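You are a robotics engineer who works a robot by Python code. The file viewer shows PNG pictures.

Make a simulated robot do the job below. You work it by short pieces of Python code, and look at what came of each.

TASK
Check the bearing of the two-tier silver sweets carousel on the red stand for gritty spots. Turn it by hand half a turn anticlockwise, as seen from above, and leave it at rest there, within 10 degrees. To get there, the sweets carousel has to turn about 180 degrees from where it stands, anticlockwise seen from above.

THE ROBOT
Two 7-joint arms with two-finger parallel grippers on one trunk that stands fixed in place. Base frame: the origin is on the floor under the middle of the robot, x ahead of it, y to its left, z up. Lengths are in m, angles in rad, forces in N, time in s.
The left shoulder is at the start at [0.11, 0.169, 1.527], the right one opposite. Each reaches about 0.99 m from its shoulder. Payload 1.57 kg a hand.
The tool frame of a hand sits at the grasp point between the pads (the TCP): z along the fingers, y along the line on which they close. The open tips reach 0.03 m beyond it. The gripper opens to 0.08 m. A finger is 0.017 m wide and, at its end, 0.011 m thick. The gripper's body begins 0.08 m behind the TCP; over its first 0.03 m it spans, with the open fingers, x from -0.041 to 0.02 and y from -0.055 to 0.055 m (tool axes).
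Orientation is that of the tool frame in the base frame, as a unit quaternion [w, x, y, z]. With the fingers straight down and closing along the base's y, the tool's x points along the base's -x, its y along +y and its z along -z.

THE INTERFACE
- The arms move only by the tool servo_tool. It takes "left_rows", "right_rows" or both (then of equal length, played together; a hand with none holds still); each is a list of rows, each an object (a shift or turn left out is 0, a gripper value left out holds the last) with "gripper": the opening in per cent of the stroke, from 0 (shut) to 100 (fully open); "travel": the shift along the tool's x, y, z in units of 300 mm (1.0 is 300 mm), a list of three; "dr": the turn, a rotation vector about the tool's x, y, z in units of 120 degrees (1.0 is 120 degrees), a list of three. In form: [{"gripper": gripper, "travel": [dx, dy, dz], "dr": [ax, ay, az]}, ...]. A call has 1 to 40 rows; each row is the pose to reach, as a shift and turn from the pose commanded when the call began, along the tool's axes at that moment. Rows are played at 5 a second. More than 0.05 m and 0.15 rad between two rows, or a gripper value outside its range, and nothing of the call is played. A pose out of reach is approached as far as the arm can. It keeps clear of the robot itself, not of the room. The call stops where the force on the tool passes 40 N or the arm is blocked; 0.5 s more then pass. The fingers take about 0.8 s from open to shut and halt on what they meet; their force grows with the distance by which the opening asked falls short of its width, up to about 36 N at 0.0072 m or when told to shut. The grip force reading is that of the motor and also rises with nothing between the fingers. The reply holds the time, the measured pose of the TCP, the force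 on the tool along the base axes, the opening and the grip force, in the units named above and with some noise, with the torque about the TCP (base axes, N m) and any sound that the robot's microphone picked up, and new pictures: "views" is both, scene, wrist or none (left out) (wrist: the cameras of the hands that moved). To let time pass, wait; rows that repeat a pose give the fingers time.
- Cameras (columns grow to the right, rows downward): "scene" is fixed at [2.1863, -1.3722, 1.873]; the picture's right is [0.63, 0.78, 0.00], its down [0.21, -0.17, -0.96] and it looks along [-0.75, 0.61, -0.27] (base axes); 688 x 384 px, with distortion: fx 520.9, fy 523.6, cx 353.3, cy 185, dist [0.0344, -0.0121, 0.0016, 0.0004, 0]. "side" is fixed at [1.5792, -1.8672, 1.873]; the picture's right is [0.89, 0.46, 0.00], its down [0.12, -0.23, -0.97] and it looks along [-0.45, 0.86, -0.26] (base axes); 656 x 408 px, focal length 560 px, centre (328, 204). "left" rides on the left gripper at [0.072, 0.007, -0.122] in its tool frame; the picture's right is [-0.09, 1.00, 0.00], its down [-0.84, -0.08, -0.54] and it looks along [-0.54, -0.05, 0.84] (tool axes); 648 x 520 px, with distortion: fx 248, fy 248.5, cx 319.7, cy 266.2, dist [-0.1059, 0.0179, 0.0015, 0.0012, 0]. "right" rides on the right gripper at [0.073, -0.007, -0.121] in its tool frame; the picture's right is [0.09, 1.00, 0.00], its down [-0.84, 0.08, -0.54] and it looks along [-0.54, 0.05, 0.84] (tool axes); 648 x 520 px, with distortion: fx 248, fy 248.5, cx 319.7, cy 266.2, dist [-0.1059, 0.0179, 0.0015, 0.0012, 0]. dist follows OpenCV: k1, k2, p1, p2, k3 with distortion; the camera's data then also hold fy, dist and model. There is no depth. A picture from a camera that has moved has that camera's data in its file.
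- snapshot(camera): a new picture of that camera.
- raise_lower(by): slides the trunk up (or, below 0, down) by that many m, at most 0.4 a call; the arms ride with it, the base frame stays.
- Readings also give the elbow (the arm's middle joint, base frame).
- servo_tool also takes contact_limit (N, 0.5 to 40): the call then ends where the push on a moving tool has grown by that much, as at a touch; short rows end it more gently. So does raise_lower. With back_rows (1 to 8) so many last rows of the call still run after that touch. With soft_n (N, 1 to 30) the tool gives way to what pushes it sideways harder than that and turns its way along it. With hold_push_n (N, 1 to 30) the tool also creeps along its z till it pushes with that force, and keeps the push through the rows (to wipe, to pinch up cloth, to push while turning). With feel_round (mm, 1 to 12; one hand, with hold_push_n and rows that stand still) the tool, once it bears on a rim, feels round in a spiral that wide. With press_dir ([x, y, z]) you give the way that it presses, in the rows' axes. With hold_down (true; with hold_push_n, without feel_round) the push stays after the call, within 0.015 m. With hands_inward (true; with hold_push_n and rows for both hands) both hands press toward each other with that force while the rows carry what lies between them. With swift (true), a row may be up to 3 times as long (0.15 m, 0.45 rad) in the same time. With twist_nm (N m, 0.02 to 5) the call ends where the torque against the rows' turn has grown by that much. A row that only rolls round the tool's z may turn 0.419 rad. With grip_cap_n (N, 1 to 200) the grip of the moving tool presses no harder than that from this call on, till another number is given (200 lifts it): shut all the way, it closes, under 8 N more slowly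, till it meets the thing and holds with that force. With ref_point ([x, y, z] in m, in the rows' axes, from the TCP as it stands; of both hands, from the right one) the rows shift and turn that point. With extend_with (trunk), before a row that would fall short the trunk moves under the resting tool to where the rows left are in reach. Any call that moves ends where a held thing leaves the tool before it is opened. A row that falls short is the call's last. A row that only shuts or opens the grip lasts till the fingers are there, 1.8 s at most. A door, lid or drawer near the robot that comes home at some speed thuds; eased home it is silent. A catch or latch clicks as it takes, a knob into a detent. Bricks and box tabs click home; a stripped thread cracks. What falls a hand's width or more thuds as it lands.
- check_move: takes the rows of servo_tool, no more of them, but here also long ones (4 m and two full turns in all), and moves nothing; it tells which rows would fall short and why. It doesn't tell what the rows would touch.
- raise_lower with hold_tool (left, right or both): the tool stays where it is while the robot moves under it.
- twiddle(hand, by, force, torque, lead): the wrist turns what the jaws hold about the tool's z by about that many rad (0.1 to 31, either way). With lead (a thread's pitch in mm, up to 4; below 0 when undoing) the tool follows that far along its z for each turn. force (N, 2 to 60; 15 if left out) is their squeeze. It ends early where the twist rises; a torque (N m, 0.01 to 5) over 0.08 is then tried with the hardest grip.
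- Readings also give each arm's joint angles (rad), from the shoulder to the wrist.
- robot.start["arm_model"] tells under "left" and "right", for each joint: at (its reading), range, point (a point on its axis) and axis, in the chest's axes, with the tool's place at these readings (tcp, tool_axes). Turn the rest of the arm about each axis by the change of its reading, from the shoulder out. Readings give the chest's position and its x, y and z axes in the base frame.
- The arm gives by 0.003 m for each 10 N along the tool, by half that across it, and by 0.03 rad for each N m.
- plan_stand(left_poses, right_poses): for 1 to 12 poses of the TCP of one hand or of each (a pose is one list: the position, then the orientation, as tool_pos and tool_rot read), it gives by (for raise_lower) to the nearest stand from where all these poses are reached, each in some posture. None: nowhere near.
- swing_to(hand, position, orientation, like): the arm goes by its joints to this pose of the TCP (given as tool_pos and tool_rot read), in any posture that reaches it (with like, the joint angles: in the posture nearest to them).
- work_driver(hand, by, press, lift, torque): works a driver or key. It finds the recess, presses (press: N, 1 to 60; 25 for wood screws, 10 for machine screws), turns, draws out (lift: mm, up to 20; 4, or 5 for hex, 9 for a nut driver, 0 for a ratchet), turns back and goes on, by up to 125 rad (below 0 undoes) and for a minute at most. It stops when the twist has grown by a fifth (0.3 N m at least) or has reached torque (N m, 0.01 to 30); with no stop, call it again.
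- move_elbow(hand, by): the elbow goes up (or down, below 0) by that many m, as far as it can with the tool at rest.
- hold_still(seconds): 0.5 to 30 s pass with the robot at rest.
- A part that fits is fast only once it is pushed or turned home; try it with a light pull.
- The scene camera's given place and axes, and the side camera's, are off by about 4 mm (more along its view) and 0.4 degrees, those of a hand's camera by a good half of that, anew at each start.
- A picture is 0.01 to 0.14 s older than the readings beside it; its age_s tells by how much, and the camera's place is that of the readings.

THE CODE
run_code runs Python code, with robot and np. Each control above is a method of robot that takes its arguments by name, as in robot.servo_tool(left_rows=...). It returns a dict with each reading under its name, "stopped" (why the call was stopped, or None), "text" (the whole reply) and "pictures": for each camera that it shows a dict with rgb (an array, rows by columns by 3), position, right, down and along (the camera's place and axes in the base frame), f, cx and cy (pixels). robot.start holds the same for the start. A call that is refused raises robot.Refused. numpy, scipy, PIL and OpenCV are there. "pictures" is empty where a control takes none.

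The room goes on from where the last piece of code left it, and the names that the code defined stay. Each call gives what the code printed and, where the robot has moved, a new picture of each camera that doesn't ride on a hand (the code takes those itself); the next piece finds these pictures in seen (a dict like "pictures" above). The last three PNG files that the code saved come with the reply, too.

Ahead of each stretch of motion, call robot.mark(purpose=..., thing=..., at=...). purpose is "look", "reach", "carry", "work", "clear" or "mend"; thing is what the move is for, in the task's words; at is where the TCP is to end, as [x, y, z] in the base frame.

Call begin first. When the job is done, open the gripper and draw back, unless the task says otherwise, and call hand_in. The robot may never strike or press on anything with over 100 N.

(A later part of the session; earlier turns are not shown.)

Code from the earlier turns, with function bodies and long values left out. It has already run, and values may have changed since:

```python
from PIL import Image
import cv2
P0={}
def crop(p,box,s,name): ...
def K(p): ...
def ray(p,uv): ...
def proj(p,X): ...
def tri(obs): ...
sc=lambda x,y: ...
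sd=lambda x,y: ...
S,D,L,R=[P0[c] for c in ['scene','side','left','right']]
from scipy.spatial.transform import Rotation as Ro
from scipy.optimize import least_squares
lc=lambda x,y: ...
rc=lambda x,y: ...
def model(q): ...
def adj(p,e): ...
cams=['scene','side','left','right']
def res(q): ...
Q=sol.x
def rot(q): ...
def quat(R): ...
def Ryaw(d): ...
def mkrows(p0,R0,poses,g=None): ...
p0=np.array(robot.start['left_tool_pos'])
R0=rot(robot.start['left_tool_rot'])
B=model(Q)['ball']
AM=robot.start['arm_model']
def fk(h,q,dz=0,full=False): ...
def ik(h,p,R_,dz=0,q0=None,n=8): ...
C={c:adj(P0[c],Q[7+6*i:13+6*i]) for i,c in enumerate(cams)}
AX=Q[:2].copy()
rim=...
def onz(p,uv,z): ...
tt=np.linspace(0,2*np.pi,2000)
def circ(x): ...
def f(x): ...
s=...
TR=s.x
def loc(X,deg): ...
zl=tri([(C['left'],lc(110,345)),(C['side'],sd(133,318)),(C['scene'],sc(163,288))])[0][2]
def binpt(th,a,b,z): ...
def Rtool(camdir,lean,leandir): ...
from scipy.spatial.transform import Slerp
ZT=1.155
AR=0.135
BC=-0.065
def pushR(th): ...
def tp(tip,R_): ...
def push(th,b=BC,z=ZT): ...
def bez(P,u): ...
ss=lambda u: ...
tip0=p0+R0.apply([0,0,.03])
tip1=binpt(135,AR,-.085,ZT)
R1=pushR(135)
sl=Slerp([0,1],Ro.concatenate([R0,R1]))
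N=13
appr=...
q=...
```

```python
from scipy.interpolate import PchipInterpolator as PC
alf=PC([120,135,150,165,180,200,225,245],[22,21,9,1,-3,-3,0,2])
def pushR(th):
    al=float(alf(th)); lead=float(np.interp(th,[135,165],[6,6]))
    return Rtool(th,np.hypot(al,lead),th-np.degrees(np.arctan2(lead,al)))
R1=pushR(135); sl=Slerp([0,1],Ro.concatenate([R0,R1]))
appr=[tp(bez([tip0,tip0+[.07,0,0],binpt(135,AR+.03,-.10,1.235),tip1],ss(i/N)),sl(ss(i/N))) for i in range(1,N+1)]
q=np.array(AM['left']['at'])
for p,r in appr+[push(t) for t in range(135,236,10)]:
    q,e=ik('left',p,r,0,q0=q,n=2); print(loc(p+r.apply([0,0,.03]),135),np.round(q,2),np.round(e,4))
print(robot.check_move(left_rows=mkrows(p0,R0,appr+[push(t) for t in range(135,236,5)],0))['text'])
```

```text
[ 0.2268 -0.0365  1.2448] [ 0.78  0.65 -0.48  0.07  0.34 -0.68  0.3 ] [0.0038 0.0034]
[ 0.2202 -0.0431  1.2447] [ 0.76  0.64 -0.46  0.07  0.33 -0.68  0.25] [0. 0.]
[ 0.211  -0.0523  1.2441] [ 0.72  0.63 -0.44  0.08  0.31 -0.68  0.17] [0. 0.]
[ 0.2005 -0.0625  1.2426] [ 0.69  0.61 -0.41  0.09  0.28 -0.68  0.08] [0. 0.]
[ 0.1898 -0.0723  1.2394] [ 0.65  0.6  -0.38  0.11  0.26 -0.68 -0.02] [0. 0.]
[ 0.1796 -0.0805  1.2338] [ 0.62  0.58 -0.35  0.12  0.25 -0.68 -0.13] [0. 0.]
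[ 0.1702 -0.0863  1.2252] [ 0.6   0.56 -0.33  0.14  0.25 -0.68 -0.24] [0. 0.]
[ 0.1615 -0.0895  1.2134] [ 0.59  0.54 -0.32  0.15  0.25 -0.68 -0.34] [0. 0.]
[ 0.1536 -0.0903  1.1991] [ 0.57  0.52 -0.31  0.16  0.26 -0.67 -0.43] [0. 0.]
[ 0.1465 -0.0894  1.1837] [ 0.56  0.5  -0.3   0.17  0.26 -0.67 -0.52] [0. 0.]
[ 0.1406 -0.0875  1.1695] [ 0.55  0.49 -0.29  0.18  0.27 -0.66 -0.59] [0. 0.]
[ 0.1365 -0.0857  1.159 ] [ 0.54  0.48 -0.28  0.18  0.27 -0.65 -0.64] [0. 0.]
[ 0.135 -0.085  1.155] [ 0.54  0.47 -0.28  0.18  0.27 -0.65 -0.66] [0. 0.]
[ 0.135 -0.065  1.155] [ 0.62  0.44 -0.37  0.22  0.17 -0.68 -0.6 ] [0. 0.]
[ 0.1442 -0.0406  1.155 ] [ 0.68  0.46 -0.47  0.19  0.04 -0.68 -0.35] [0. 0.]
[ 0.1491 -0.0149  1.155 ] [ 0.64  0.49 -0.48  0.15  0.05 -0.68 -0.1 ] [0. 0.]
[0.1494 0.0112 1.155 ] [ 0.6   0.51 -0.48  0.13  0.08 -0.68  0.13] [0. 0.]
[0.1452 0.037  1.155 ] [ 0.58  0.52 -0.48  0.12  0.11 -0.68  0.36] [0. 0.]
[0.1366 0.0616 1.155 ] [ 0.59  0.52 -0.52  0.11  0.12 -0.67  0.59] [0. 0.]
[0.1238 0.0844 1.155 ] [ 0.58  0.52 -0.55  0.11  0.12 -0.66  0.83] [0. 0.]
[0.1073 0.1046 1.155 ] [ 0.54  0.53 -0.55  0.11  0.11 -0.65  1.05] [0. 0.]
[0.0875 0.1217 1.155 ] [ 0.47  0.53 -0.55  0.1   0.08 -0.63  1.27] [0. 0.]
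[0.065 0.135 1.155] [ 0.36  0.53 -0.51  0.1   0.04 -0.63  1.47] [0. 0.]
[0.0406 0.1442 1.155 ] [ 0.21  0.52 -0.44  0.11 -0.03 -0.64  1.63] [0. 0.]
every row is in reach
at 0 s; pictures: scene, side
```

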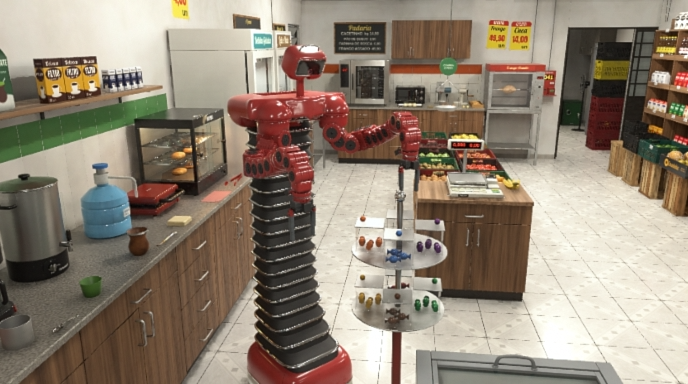

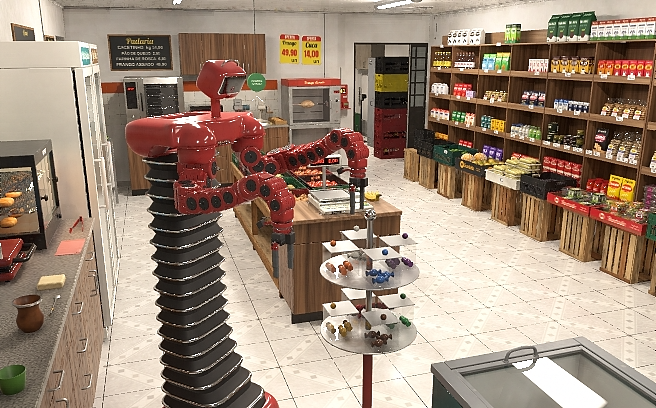

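```python
alf=PC([120,135,150,165,180,200,225,245],[23,22,10,3,-1,-1,1,2])
R1=pushR(135); sl=Slerp([0,1],Ro.concatenate([R0,R1]))
appr=[tp(bez([tip0,tip0+[.07,0,0],binpt(135,AR+.03,-.10,1.235),tip1],ss(i/N)),sl(ss(i/N))) for i in range(1,N+1)]
t=robot.check_move(left_rows=mkrows(p0,R0,appr+[push(t) for t in range(135,236,5)],0))['text']; print(t)
def rep(r):
    print(r['text'])
    p=np.array(r['left_tool_pos']);R_=rot(r['left_tool_rot'])
    print('err',np.round(p-cmd[0],4),np.round((R_*cmd[1].inv()).as_rotvec(),3))
if t.startswith('every row'):
    robot.mark(purpose='reach',thing='sweets carousel',at=appr[-1][0].tolist())
    r=robot.servo_tool(left_rows=mkrows(p0,R0,appr,0),views='wrist'); cmd=appr[-1]; rep(r)
    L1=r['pictures']['left']; crop(L1,(0,0,648,520),2,'a.png')
    D1=robot.snapshot(camera='side')['pictures']['side']; crop(D1,(300,150,440,330),6,'b.png')
```

```text
every row is in reach
clock: 3.9
left_tool_pos: [0.7495, 0.149, 1.182]
left_tool_rot: [0.154, 0.375, 0.906, -0.123]
left_force: [0.8, -0.6, 0.0]
left_wrist_torque: [0.05, -0.04, 0.0]
left_grip_width: 0.0
left_grip_force: 27.7
left_joint angles: [0.613, 0.525, -0.325, 0.082, 0.342, -0.56, -0.67]
left_elbow: [0.505, 0.2566, 1.3936]
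right_tool_pos: [0.6215, -0.3562, 1.1878]
right_tool_rot: [-0.001, 0.0, 1.0, 0.001]
right_force: [0.2, -0.6, -0.2]
right_wrist_torque: [0.01, -0.03, 0.02]
right_grip_width: 0.08
right_grip_force: 0.1
right_joint angles: [1.229, 0.527, -0.585, 0.12, 0.014, -0.686, -0.052]
right_elbow: [0.4274, -0.3486, 1.4089]
left joints allow a turn about the tool's z of: [2.269, -3.84]
trunk travel left (down, up): [-0.841, 0.049]
chest position: [0.005, 0.0003, 1.4426]
chest axes: [[1.0, 0.0, -0.0032], [0.0, 1.0, 0.0003], [0.0032, -0.0003, 1.0]]
err [-0.0012  0.0007 -0.0007] [-0.002  0.006 -0.001]
at 4 s; pictures: scene, side, a.png, b.png
```

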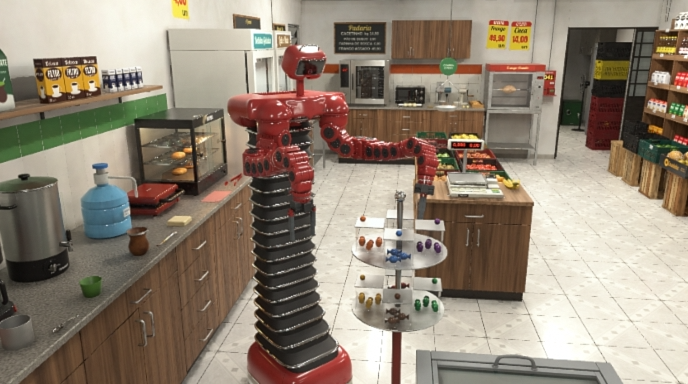

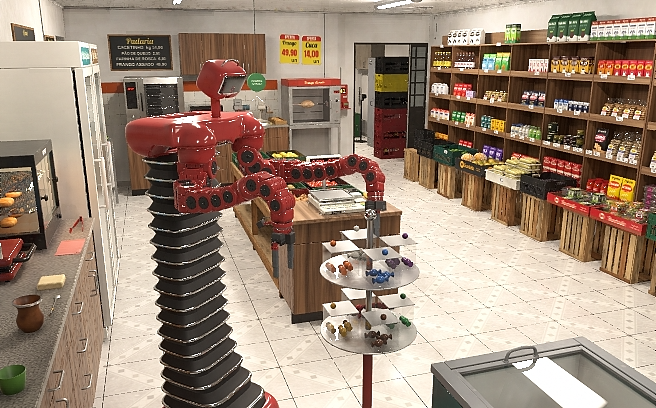

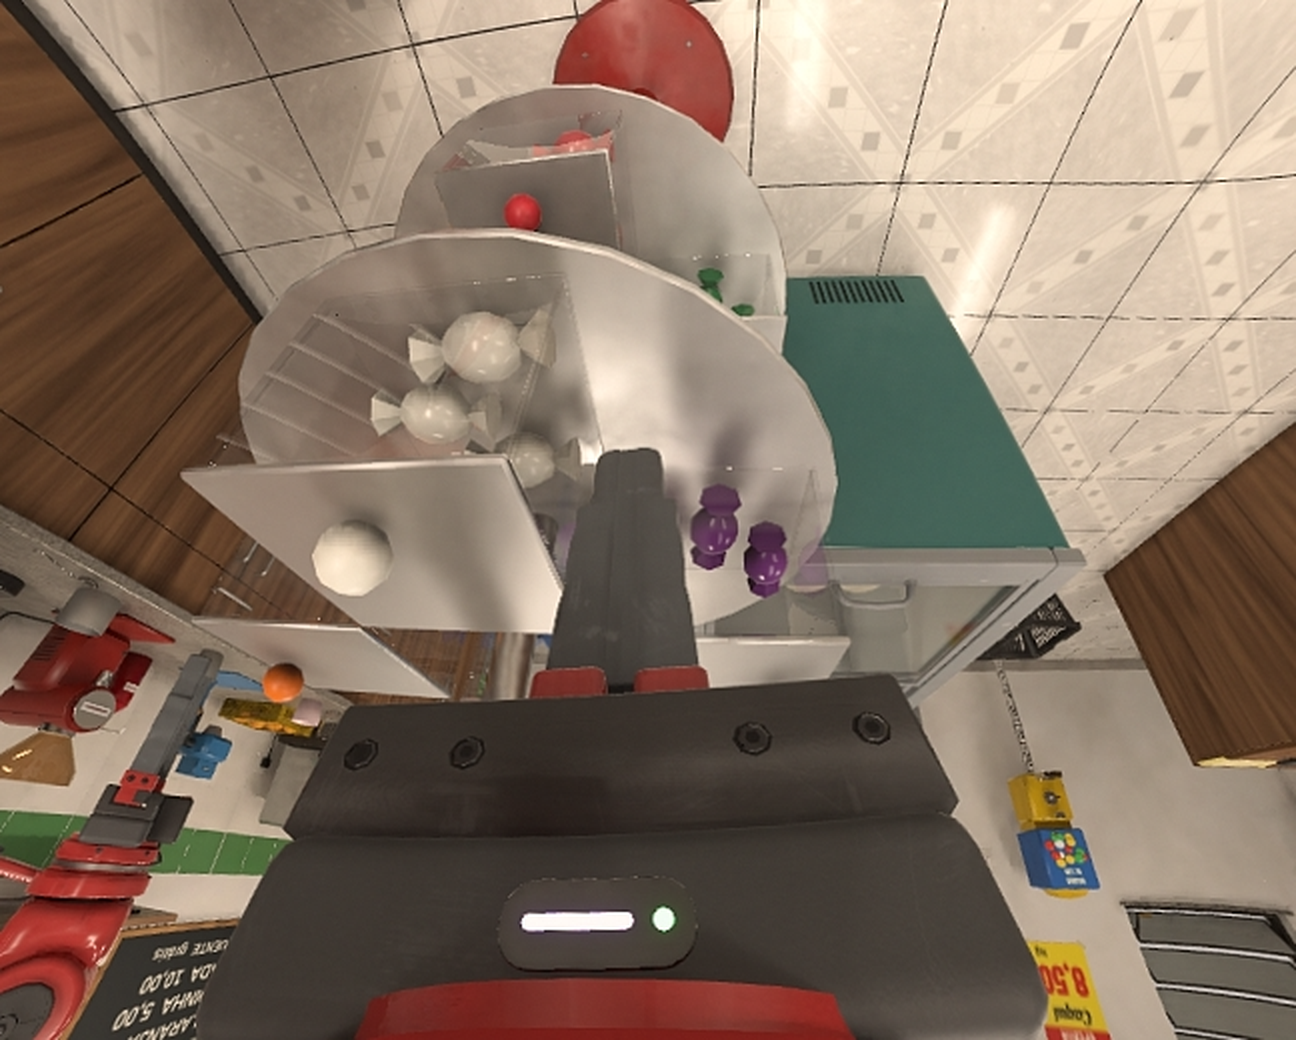

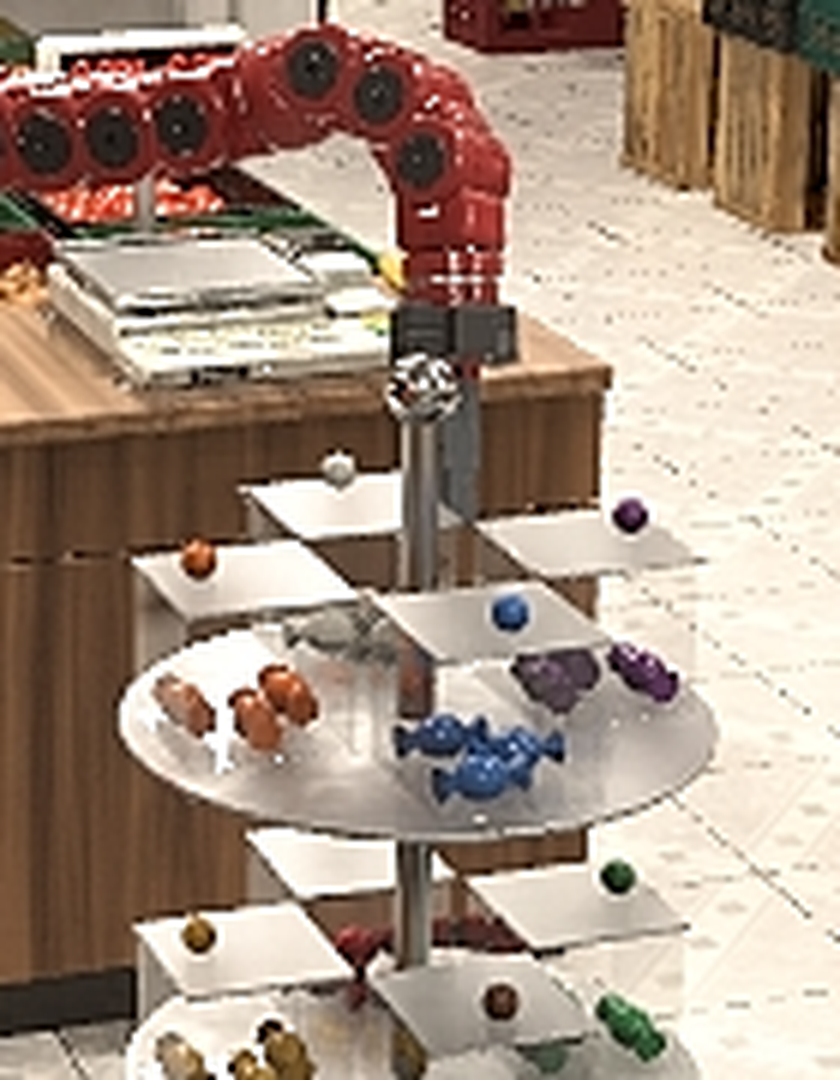

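```python
EL=Q[19:25]
h2=lambda x,y:(x/2-.5,y/2-.5)
La=adj(L1,EL)
cs=[loc(onz(La,h2(*u),1.1825),135) for u in [(505,459),(181,472)]]
print(cs,loc(onz(La,h2(352,557),Q[4]),135),loc(onz(La,h2(523,212),Q[5]),135))
def overlay(p,th,name,box=None,s=2):
    q=Q.copy(); q[6]+=np.radians(th); m=model(q)
    box=box or (0,0,p['rgb'].shape[1],p['rgb'].shape[0])
    im=Image.fromarray(p['rgb']).crop(box); im=np.array(im.resize((im.width*s,im.height*s),Image.LANCZOS))
    for k,X in m.items():
        u=(proj(p,X)[0]+.5-box[:2])*s
        if np.all(np.abs(u)<5000): cv2.drawMarker(im,(int(u[0]),int(u[1])),(0,255,255),cv2.MARKER_CROSS,12,1)
    Image.fromarray(im).save(name)
if abs(cs[0][1]+.055)<.006:
    poses=[push(135,b) for b in (-.081,-.076,-.072,-.069,-.066)]+[push(t) for t in (135.7,137,138.5,140.2,142,143.8,145.6,147.4,149.2,151,152.5,153.7,154.5,155)]
    robot.mark(purpose='work',thing='sweets carousel',at=poses[-1][0].tolist())
    r=robot.servo_tool(left_rows=mkrows(*cmd,poses),contact_limit=8,views='both')
    if r['stopped'] is None: cmd=poses[-1]
    rep(r)
    overlay(adj(r['pictures']['left'],EL),20,'a.png')
    overlay(adj(robot.snapshot(camera='side')['pictures']['side'],Q[13:19]),20,'b.png',(300,190,440,370),6)
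```

```text
[array([ 0.1712, -0.0554,  1.1825]), array([0.1717, 0.0554, 1.1825])] [ 0.1475 -0.0012  1.1982] [0.1466 0.0017 0.9473]
clock: 8.7
left_tool_pos: [0.6943, 0.1035, 1.1859]
left_tool_rot: [0.05, 0.216, 0.973, -0.066]
left_force: [0.4, 0.2, -0.2]
left_wrist_torque: [0.04, 0.0, -0.06]
left_grip_width: 0.0
left_grip_force: 27.9
left_joint angles: [0.716, 0.574, -0.497, 0.059, 0.257, -0.59, -0.091]
left_elbow: [0.4899, 0.2089, 1.4258]
right_tool_pos: [0.6217, -0.3564, 1.1878]
right_tool_rot: [-0.001, 0.0, 1.0, 0.001]
right_force: [-0.2, 0.0, 0.6]
right_wrist_torque: [-0.03, 0.03, 0.0]
right_grip_width: 0.08
right_grip_force: 0.0
right_joint angles: [1.227, 0.529, -0.583, 0.12, 0.017, -0.688, -0.052]
right_elbow: [0.4274, -0.3486, 1.4089]
left joints allow a turn about the tool's z of: [2.793, -3.142]
trunk travel left (down, up): [-0.841, 0.049]
chest position: [0.005, -0.0014, 1.4397]
chest axes: [[1.0, 0.0, -0.0033], [0.0, 1.0, 0.0005], [0.0033, -0.0005, 1.0]]
err [-0.0005  0.0005  0.0013] [-0.002  0.001 -0.001]
at 9 s; pictures: scene, side, a.png, b.png
```

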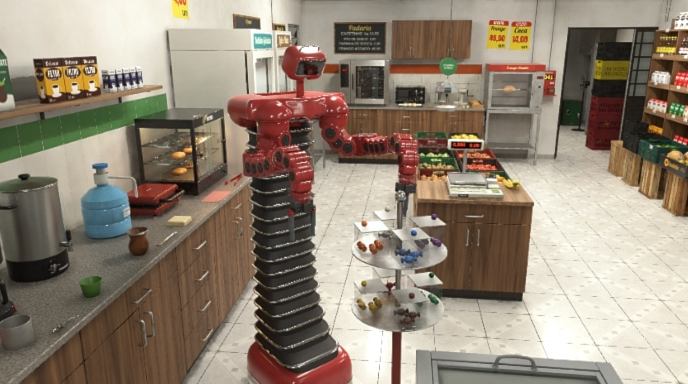

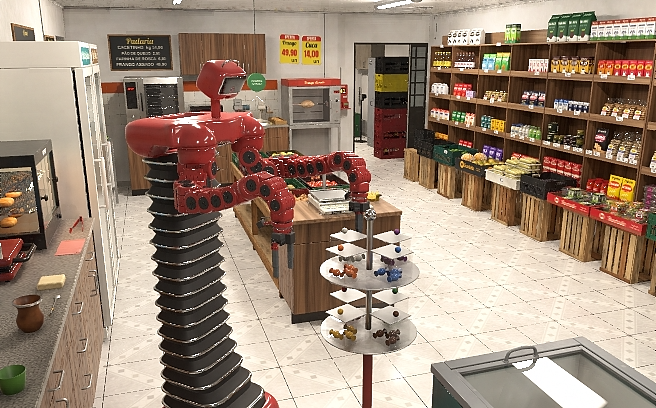

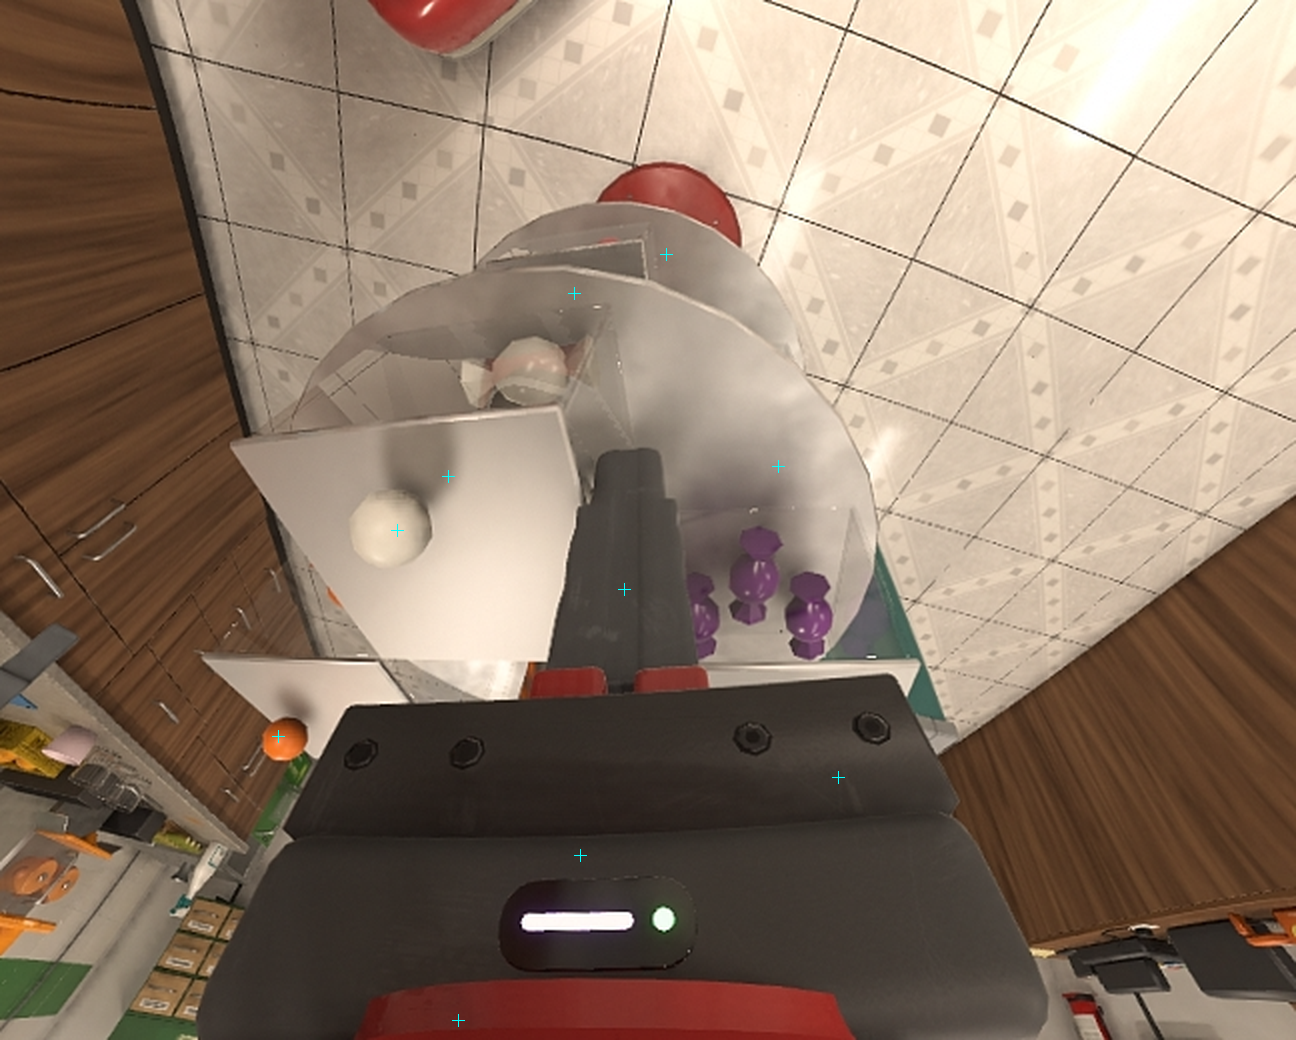

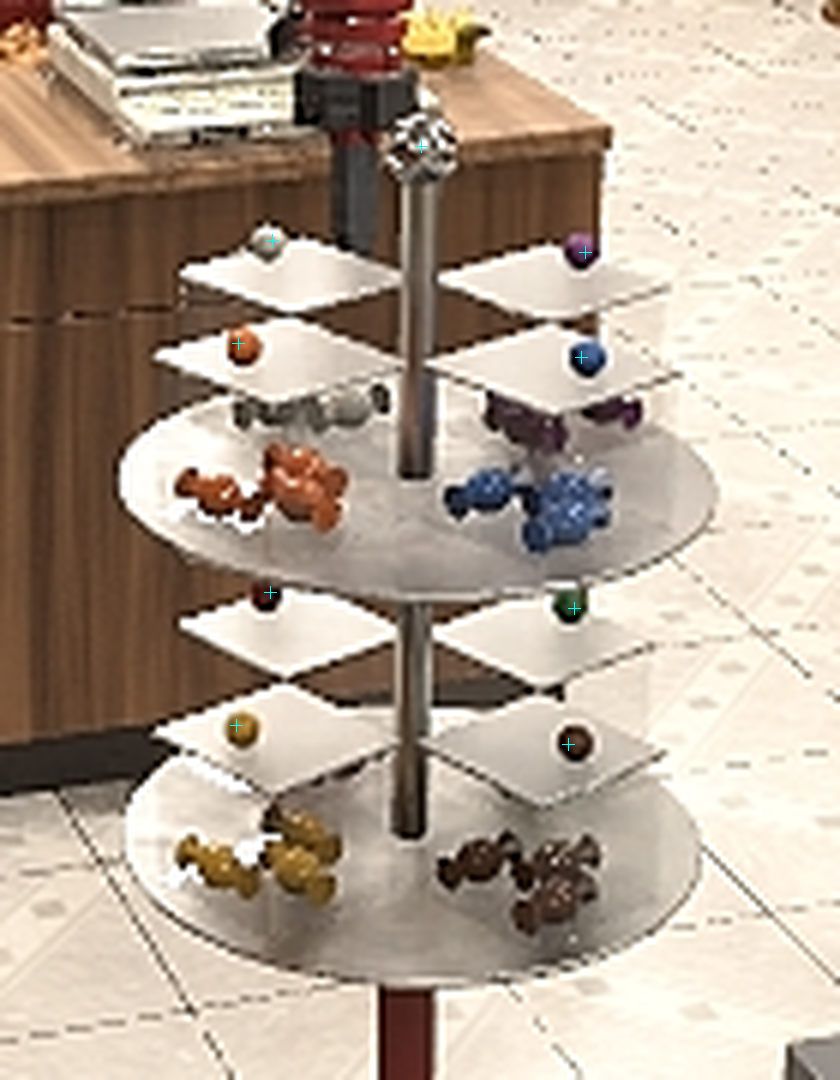

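```python
def prof(a,b,n=40,up=2,dn=5):
    v=np.ones(n); v[:up]=np.arange(1,up+1)/(up+1); v[n-dn:]=np.arange(dn,0,-1)/(dn+1)
    return a+(b-a)*np.cumsum(v)/v.sum()
poses=[push(t) for t in prof(155,224)]
rows=mkrows(*cmd,poses); t=robot.check_move(left_rows=rows)['text']; print(t)
if t.startswith('every row'):
    robot.mark(purpose='work',thing='sweets carousel',at=poses[-1][0].tolist())
    r=robot.servo_tool(left_rows=rows,contact_limit=4,views='both')
    if r['stopped'] is None: cmd=poses[-1]
    rep(r)
    overlay(adj(r['pictures']['left'],EL),90,'a.png')
    overlay(adj(robot.snapshot(camera='side')['pictures']['side'],Q[13:19]),90,'b.png',(300,190,440,370),6)
```

```text
every row is in reach
clock: 17.3
left_tool_pos: [0.6467, -0.0604, 1.1844]
left_tool_rot: [0.027, -0.374, 0.926, -0.044]
left_force: [0.7, 0.4, -1.0]
left_wrist_torque: [-0.02, 0.04, -0.01]
left_grip_width: 0.0
left_grip_force: 27.7
left_joint angles: [0.431, 0.572, -0.545, 0.066, 0.129, -0.597, 1.464]
left_elbow: [0.4731, 0.081, 1.4237]
right_tool_pos: [0.6217, -0.3565, 1.1873]
right_tool_rot: [-0.001, 0.0, 1.0, 0.001]
right_force: [0.7, 0.6, 0.1]
right_wrist_torque: [0.03, -0.01, 0.03]
right_grip_width: 0.08
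right_grip_force: 0.1
right_joint angles: [1.225, 0.525, -0.583, 0.124, 0.005, -0.688, -0.056]
right_elbow: [0.4286, -0.3444, 1.4075]
left joints allow a turn about the tool's z of: [4.363, -1.571]
trunk travel left (down, up): [-0.841, 0.049]
chest position: [0.005, -0.0016, 1.4427]
chest axes: [[1.0, 0.0, -0.0033], [0.0, 1.0, 0.0011], [0.0033, -0.0011, 1.0]]
err [-0.0003  0.0021 -0.0004] [ 0.003  0.001 -0.   ]
at 17 s; pictures: scene, side, a.png, b.png
```

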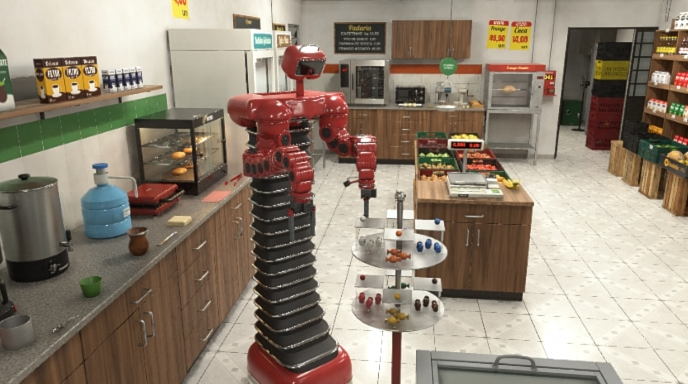

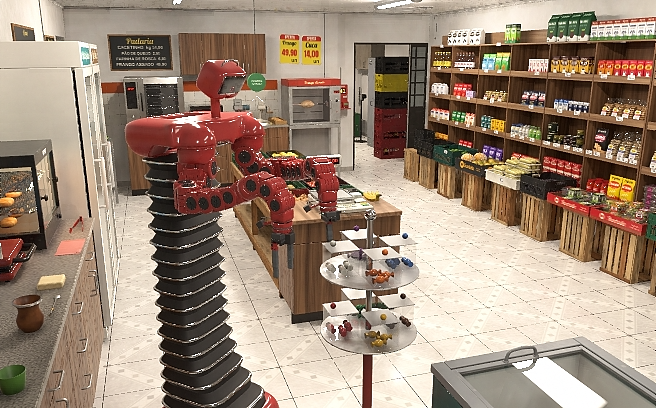

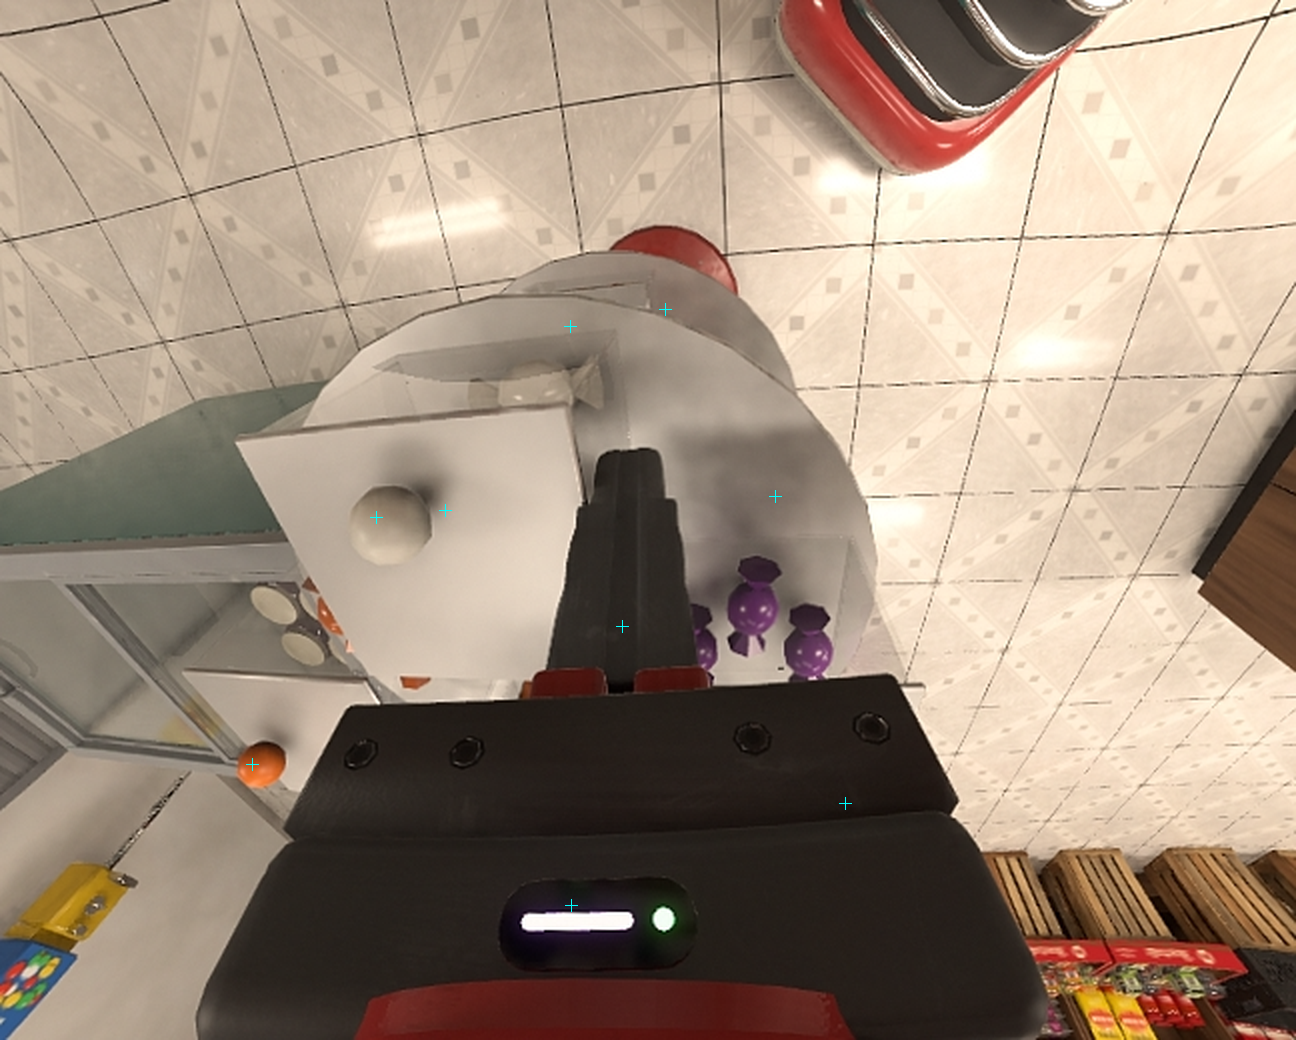

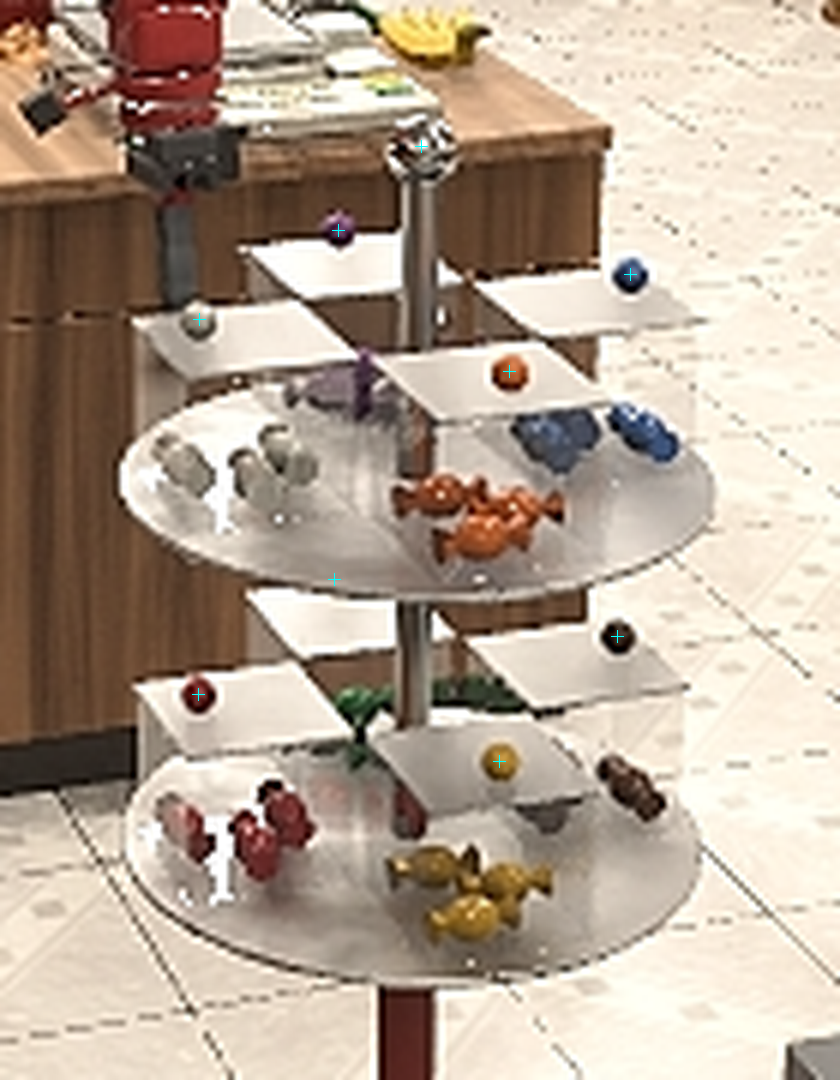

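```python
from scipy.interpolate import CubicSpline
def pol(a,r_,z): return np.array([AX[0]+r_*np.cos(np.radians(a)),AX[1]+r_*np.sin(np.radians(a)),z])
def clearance(poses,thb):
    g=np.array([[x,y,z] for x in(-.009,0,.009) for y in(-.015,0,.015) for z in np.arange(-.08,.0301,.005)])
    g[g[:,2]>.005,1]*=.011/.015
    out=[]
    for p,R_ in poses:
        X=p+R_.apply(g); d=9
        for k in range(4):
            Y=loc(X,thb+90*k)
            d=min(d,np.linalg.norm(np.maximum(np.abs(Y-[.116,0,1.13])-[.056,.055,.0535],0),axis=1).min(),np.linalg.norm(Y-[.146,0,1.198],axis=1).min()-.012)
        out.append(d)
    return np.round(out,3)
tipa=cmd[0]+cmd[1].apply([0,0,.03])
tip1=binpt(135,AR,-.080,ZT)
W=np.array([tipa,pol(187,.158,1.19),pol(165,.168,1.222),pol(137,.176,1.234),binpt(135,.160,-.068,1.217),binpt(135,.143,-.084,1.185),tip1])
d=np.r_[0,np.cumsum(np.linalg.norm(np.diff(W,axis=0),axis=1))]; sp=CubicSpline(d/d[-1],W,bc_type='natural')
sl=Slerp([0,1],Ro.concatenate([cmd[1],R1]))
us=prof(0,1,17,2,4)
back=[tp(sp(u),sl(min(u,1))) for u in us]
cl=clearance([tp(sp(u),sl(u)) for u in np.linspace(0,1,40)],135); print(cl)
rows=mkrows(*cmd,back); t=robot.check_move(left_rows=rows)['text']; print(t)
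if t.startswith('every row') and cl[4:].min()>.01:
    robot.mark(purpose='reach',thing='sweets carousel',at=back[-1][0].tolist())
    r=robot.servo_tool(left_rows=rows,views='wrist')
    if r['stopped'] is None: cmd=back[-1]
    rep(r)
    overlay(adj(r['pictures']['left'],EL),90,'a.png')
    overlay(adj(robot.snapshot(camera='side')['pictures']['side'],Q[13:19]),90,'b.png',(300,190,440,370),6)
```

```text
[0.001 0.006 0.012 0.017 0.023 0.029 0.037 0.044 0.051 0.048 0.046 0.043
 0.042 0.041 0.041 0.042 0.042 0.043 0.039 0.037 0.035 0.033 0.033 0.032
 0.032 0.033 0.035 0.037 0.039 0.039 0.036 0.033 0.027 0.022 0.018 0.017
 0.017 0.017 0.015 0.013]
left hand would fall short: row 3, 4, 5, 6, 7, 8, 9, 10, 11 (row 3: joint 3, 6 at its end (1 is at the shoulder); short by 0.003 m and 0.017 rad; another posture of the arm reaches the last pose; with extend_with the robot looks for a place from which the rows are in reach)
at 17 s; pictures: scene, side
```

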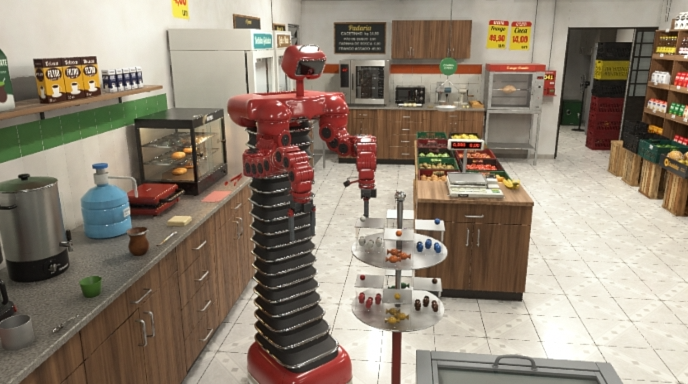

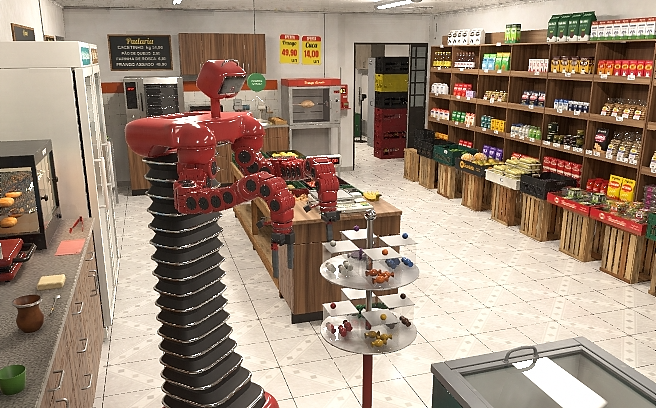

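```python
def bodyclear(poses):
    g=np.array([[x,y,z] for x in np.linspace(-.045,.045,7) for y in np.linspace(-.06,.06,9) for z in np.arange(-.2,-.079,.01)])
    return min(np.linalg.norm(p+R_.apply(g)-B,axis=1).min()-.022 for p,R_ in poses)
W=np.array([tipa,pol(187,.140,1.19),pol(166,.130,1.222),pol(138,.131,1.237),binpt(135,.135,-.062,1.220),binpt(135,.136,-.083,1.186),tip1])
d=np.r_[0,np.cumsum(np.linalg.norm(np.diff(W,axis=0),axis=1))]; sp=CubicSpline(d/d[-1],W,bc_type='natural')
def leanof(R_):
    v=-R_.apply([0,0,1]); return np.degrees(np.arccos(v[2])),np.degrees(np.arctan2(v[1],v[0]))
(la,da),(lb,db)=leanof(cmd[1]),leanof(R1); print(la,da,lb,db)
def Rb(u): return Rtool(224-89*u,la+(lb-la)*u**2,da+(db-da)*u-25*np.sin(np.pi*u))
us=prof(0,1,16,2,4)
back=[tp(sp(u),Rb(u)) for u in us]
fine=[tp(sp(u),Rb(u)) for u in np.linspace(0,1,40)]
cl=clearance(fine,135); print(cl,bodyclear(fine))
q=np.array(r['left_joint angles'])
for p,R_ in back:
    q,e=ik('left',p,R_,0,q0=q,n=2); print(np.round(p,3),np.round(q,2),np.round(e,4))
rows=mkrows(*cmd,back); t=robot.check_move(left_rows=rows)['text']; print(t)
```

```text
6.0723262372133 142.85197193587405 22.803508501982755 119.74488129694222
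[0.001 0.004 0.007 0.01  0.013 0.016 0.021 0.027 0.032 0.034 0.032 0.032
 0.034 0.037 0.039 0.042 0.039 0.035 0.031 0.029 0.027 0.025 0.025 0.026
 0.028 0.029 0.03  0.032 0.035 0.038 0.036 0.031 0.026 0.021 0.017 0.016
 0.016 0.016 0.015 0.013] 0.06229720778022029
[ 0.647 -0.057  1.191] [ 0.38  0.56 -0.51  0.08  0.1  -0.61  1.41] [0. 0.]
[ 0.649 -0.047  1.204] [ 0.42  0.56 -0.52  0.09  0.12 -0.63  1.32] [0. 0.]
[ 0.651 -0.03   1.221] [ 0.47  0.56 -0.53  0.11  0.15 -0.66  1.19] [0. 0.]
[ 0.655 -0.011  1.236] [ 0.52  0.56 -0.53  0.13  0.18 -0.68  1.04] [0. 0.]
[0.661 0.009 1.248] [ 0.55  0.58 -0.51  0.13  0.25 -0.68  0.88] [0. 0.]
[0.669 0.031 1.257] [ 0.57  0.59 -0.48  0.12  0.3  -0.68  0.72] [0. 0.]
[0.679 0.053 1.263] [ 0.57  0.59 -0.45  0.12  0.33 -0.68  0.54] [0. 0.]
[0.692 0.074 1.266] [ 0.55  0.59 -0.4   0.11  0.35 -0.68  0.35] [0. 0.]
[0.707 0.094 1.266] [ 0.5   0.58 -0.33  0.11  0.35 -0.68  0.14] [0. 0.]
[0.723 0.113 1.261] [ 0.43  0.57 -0.25  0.11  0.34 -0.68 -0.07] [0. 0.]
[0.737 0.129 1.25 ] [ 0.36  0.55 -0.17  0.12  0.33 -0.68 -0.27] [0. 0.]
[0.747 0.142 1.23 ] [ 0.35  0.53 -0.14  0.15  0.34 -0.68 -0.43] [0. 0.]
[0.75  0.147 1.212] [ 0.42  0.5  -0.19  0.17  0.33 -0.68 -0.51] [0. 0.]
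[0.749 0.147 1.197] [ 0.49  0.47 -0.24  0.2   0.3  -0.68 -0.57] [0. 0.]
[0.748 0.145 1.188] [ 0.54  0.46 -0.28  0.21  0.26 -0.68 -0.61] [0. 0.]
[0.747 0.145 1.183] [ 0.56  0.45 -0.3   0.22  0.24 -0.68 -0.64] [0. 0.]
every row is in reach
at 17 s; pictures: scene, side
```

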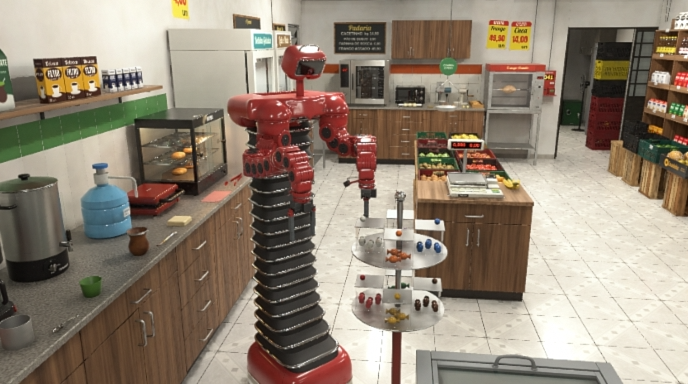

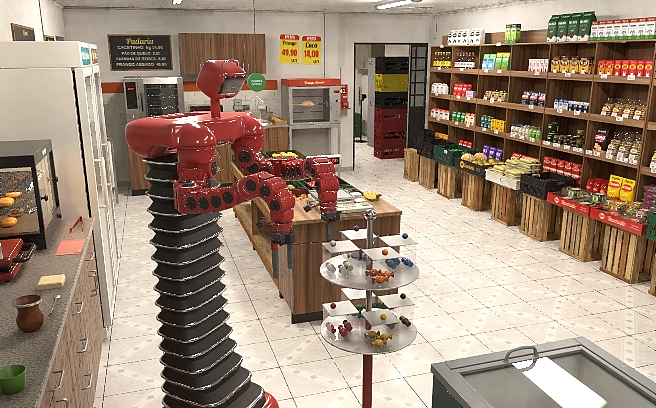

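```python
robot.mark(purpose='reach',thing='sweets carousel',at=back[-1][0].tolist())
r=robot.servo_tool(left_rows=rows,views='wrist')
if r['stopped'] is None: cmd=back[-1]
rep(r)
overlay(adj(r['pictures']['left'],EL),90,'a.png')
overlay(adj(robot.snapshot(camera='side')['pictures']['side'],Q[13:19]),90,'b.png',(300,190,440,370),6)
```

```text
clock: 20.9
left_tool_pos: [0.7471, 0.1449, 1.1831]
left_tool_rot: [0.158, 0.373, 0.906, -0.123]
left_force: [-0.1, 0.1, 0.2]
left_wrist_torque: [-0.01, -0.01, 0.01]
left_grip_width: 0.0
left_grip_force: 28.1
left_joint angles: [0.651, 0.527, -0.353, 0.08, 0.342, -0.555, -0.654]
left_elbow: [0.501, 0.2546, 1.396]
right_tool_pos: [0.6218, -0.3558, 1.1865]
right_tool_rot: [-0.002, 0.0, 1.0, 0.001]
right_force: [-0.1, -0.1, 0.3]
right_wrist_torque: [0.02, 0.01, -0.02]
right_grip_width: 0.08
right_grip_force: 0.0
right_joint angles: [1.222, 0.52, -0.583, 0.126, -0.01, -0.689, -0.061]
right_elbow: [0.4248, -0.343, 1.4052]
left joints allow a turn about the tool's z of: [2.269, -3.84]
trunk travel left (down, up): [-0.841, 0.049]
chest position: [0.005, -0.0001, 1.4439]
chest axes: [[1.0, -0.0001, -0.0035], [0.0001, 1.0, 0.0003], [0.0035, -0.0003, 1.0]]
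err [-0.      0.0002  0.0004] [-0.005 -0.001  0.004]
at 21 s; pictures: scene, side, a.png, b.png
```

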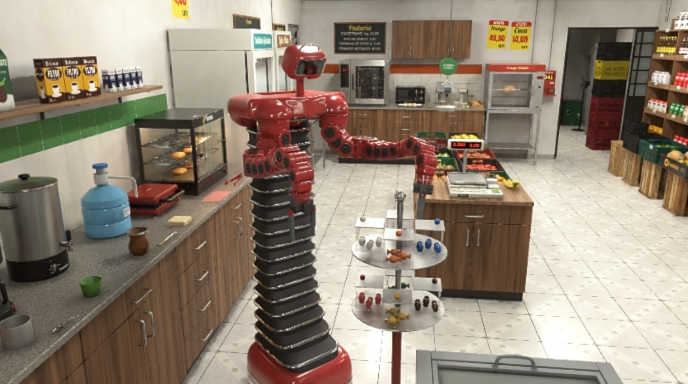

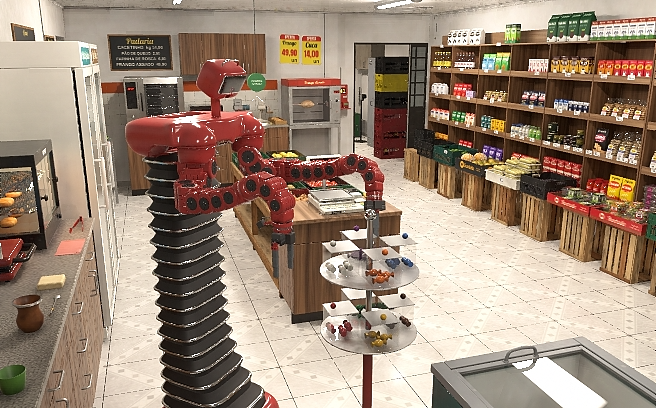

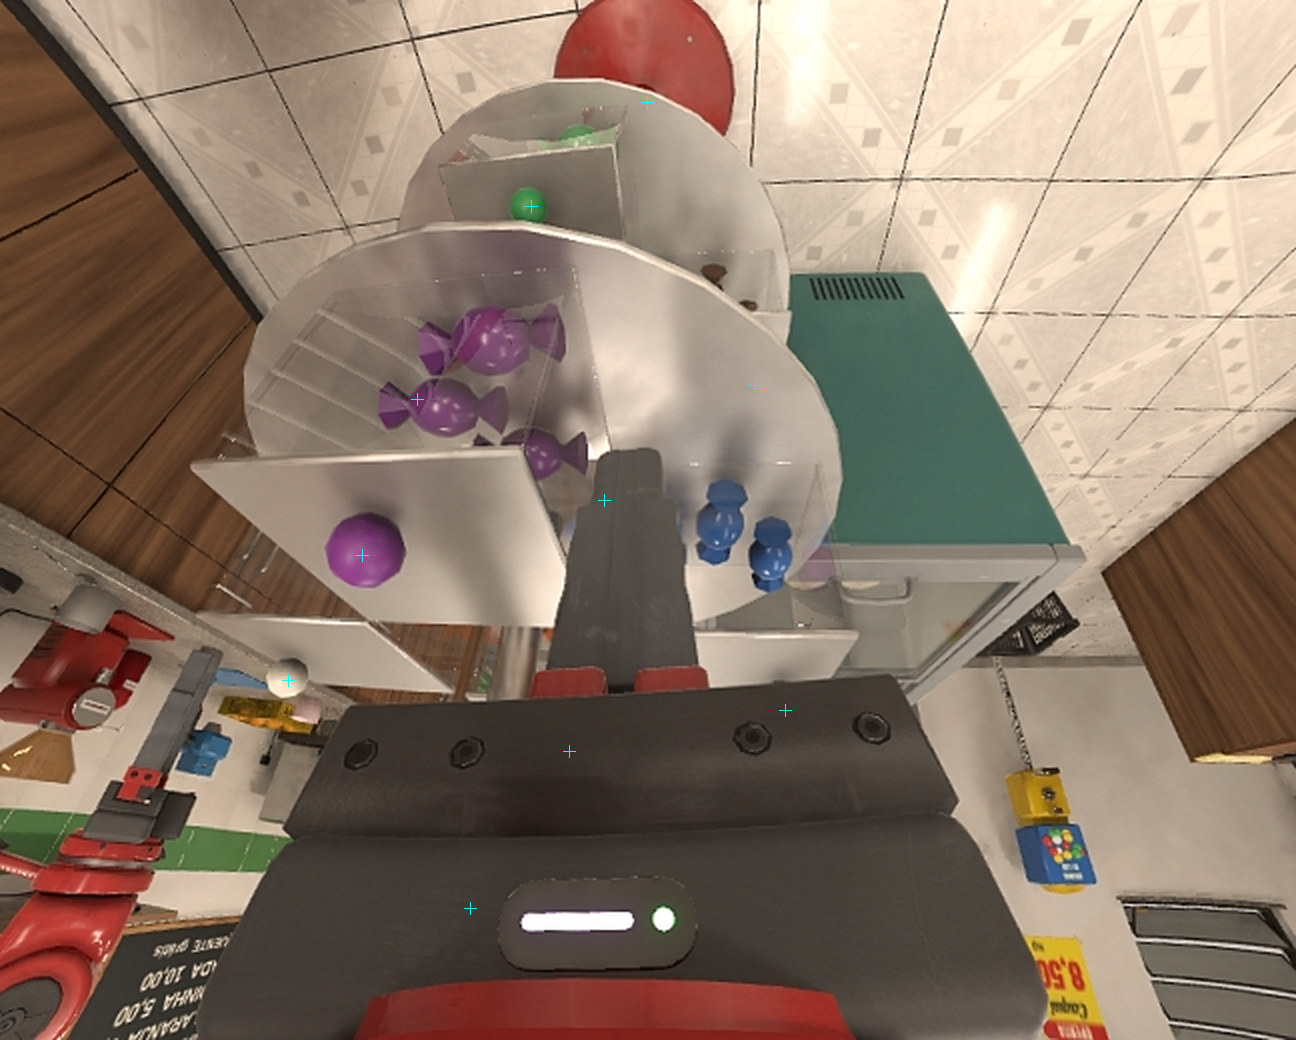

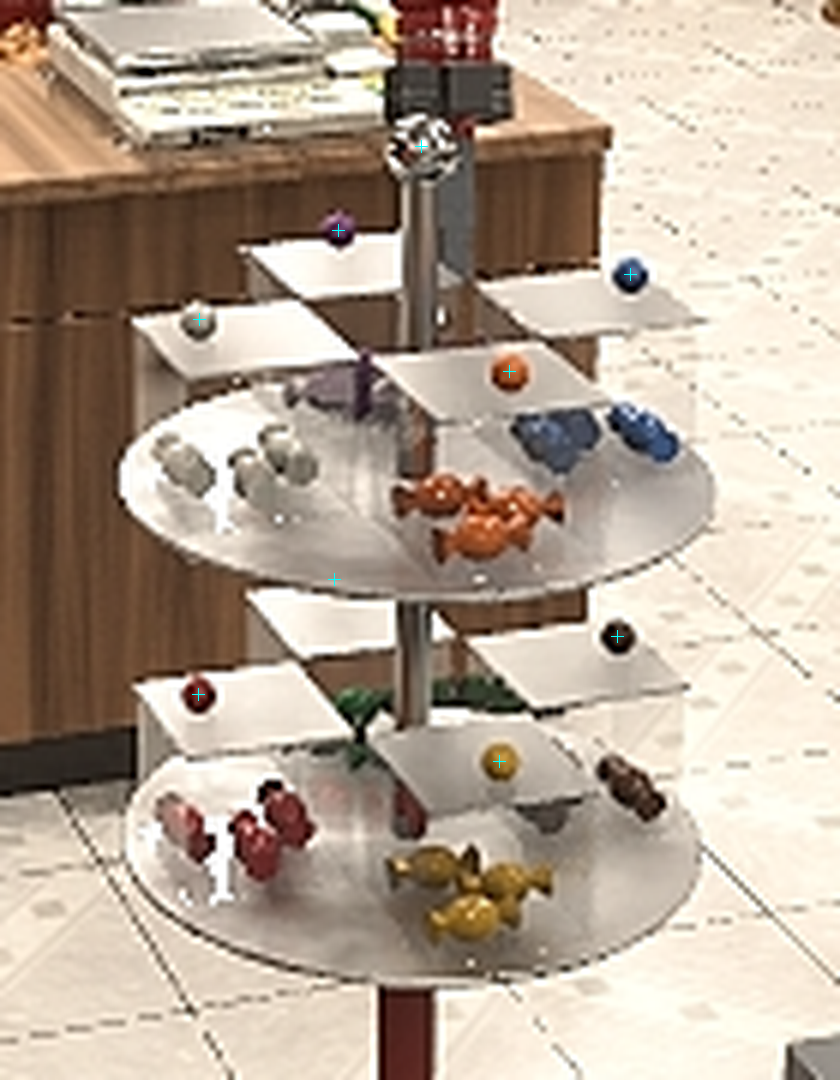

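```python
st=np.r_[.9,1.5,np.full(30,(89-7.5)/30),1.65,1.35,1.05,.7,.35]
poses=[push(135,b) for b in (-.075,-.070,-.066)]+[push(t) for t in 135+np.cumsum(st)]
rows=mkrows(*cmd,poses); t=robot.check_move(left_rows=rows)['text']; print(len(rows),t)
if t.startswith('every row'):
    robot.mark(purpose='work',thing='sweets carousel',at=poses[-1][0].tolist())
    r=robot.servo_tool(left_rows=rows,contact_limit=4,views='wrist')
    if r['stopped'] is None: cmd=poses[-1]
    rep(r)
    overlay(adj(r['pictures']['left'],EL),180,'a.png')
    overlay(adj(robot.snapshot(camera='side')['pictures']['side'],Q[13:19]),180,'b.png',(300,190,440,370),6)
```

```text
40 every row is in reach
clock: 31.9
left_tool_pos: [0.647, -0.0628, 1.1849]
left_tool_rot: [0.028, -0.376, 0.925, -0.046]
left_force: [-0.6, 0.3, -0.9]
left_wrist_torque: [0.02, 0.01, 0.0]
left_grip_width: 0.0
left_grip_force: 27.8
left_joint angles: [0.436, 0.574, -0.548, 0.065, 0.133, -0.595, 1.47]
left_elbow: [0.4704, 0.0799, 1.4222]
right_tool_pos: [0.6229, -0.3564, 1.1869]
right_tool_rot: [-0.001, 0.0, 1.0, 0.001]
right_force: [0.7, 0.0, 0.6]
right_wrist_torque: [0.01, 0.01, -0.02]
right_grip_width: 0.08
right_grip_force: 0.1
right_joint angles: [1.22, 0.52, -0.581, 0.127, -0.009, -0.693, -0.061]
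right_elbow: [0.4263, -0.3456, 1.405]
left joints allow a turn about the tool's z of: [4.363, -1.571]
trunk travel left (down, up): [-0.841, 0.049]
chest position: [0.0033, -0.0014, 1.4421]
chest axes: [[1.0, 0.0, -0.0032], [0.0001, 1.0, 0.0009], [0.0032, -0.0009, 1.0]]
err [-0.     -0.0003  0.0001] [-0.001 -0.002  0.004]
at 32 s; pictures: scene, side, a.png, b.png
```

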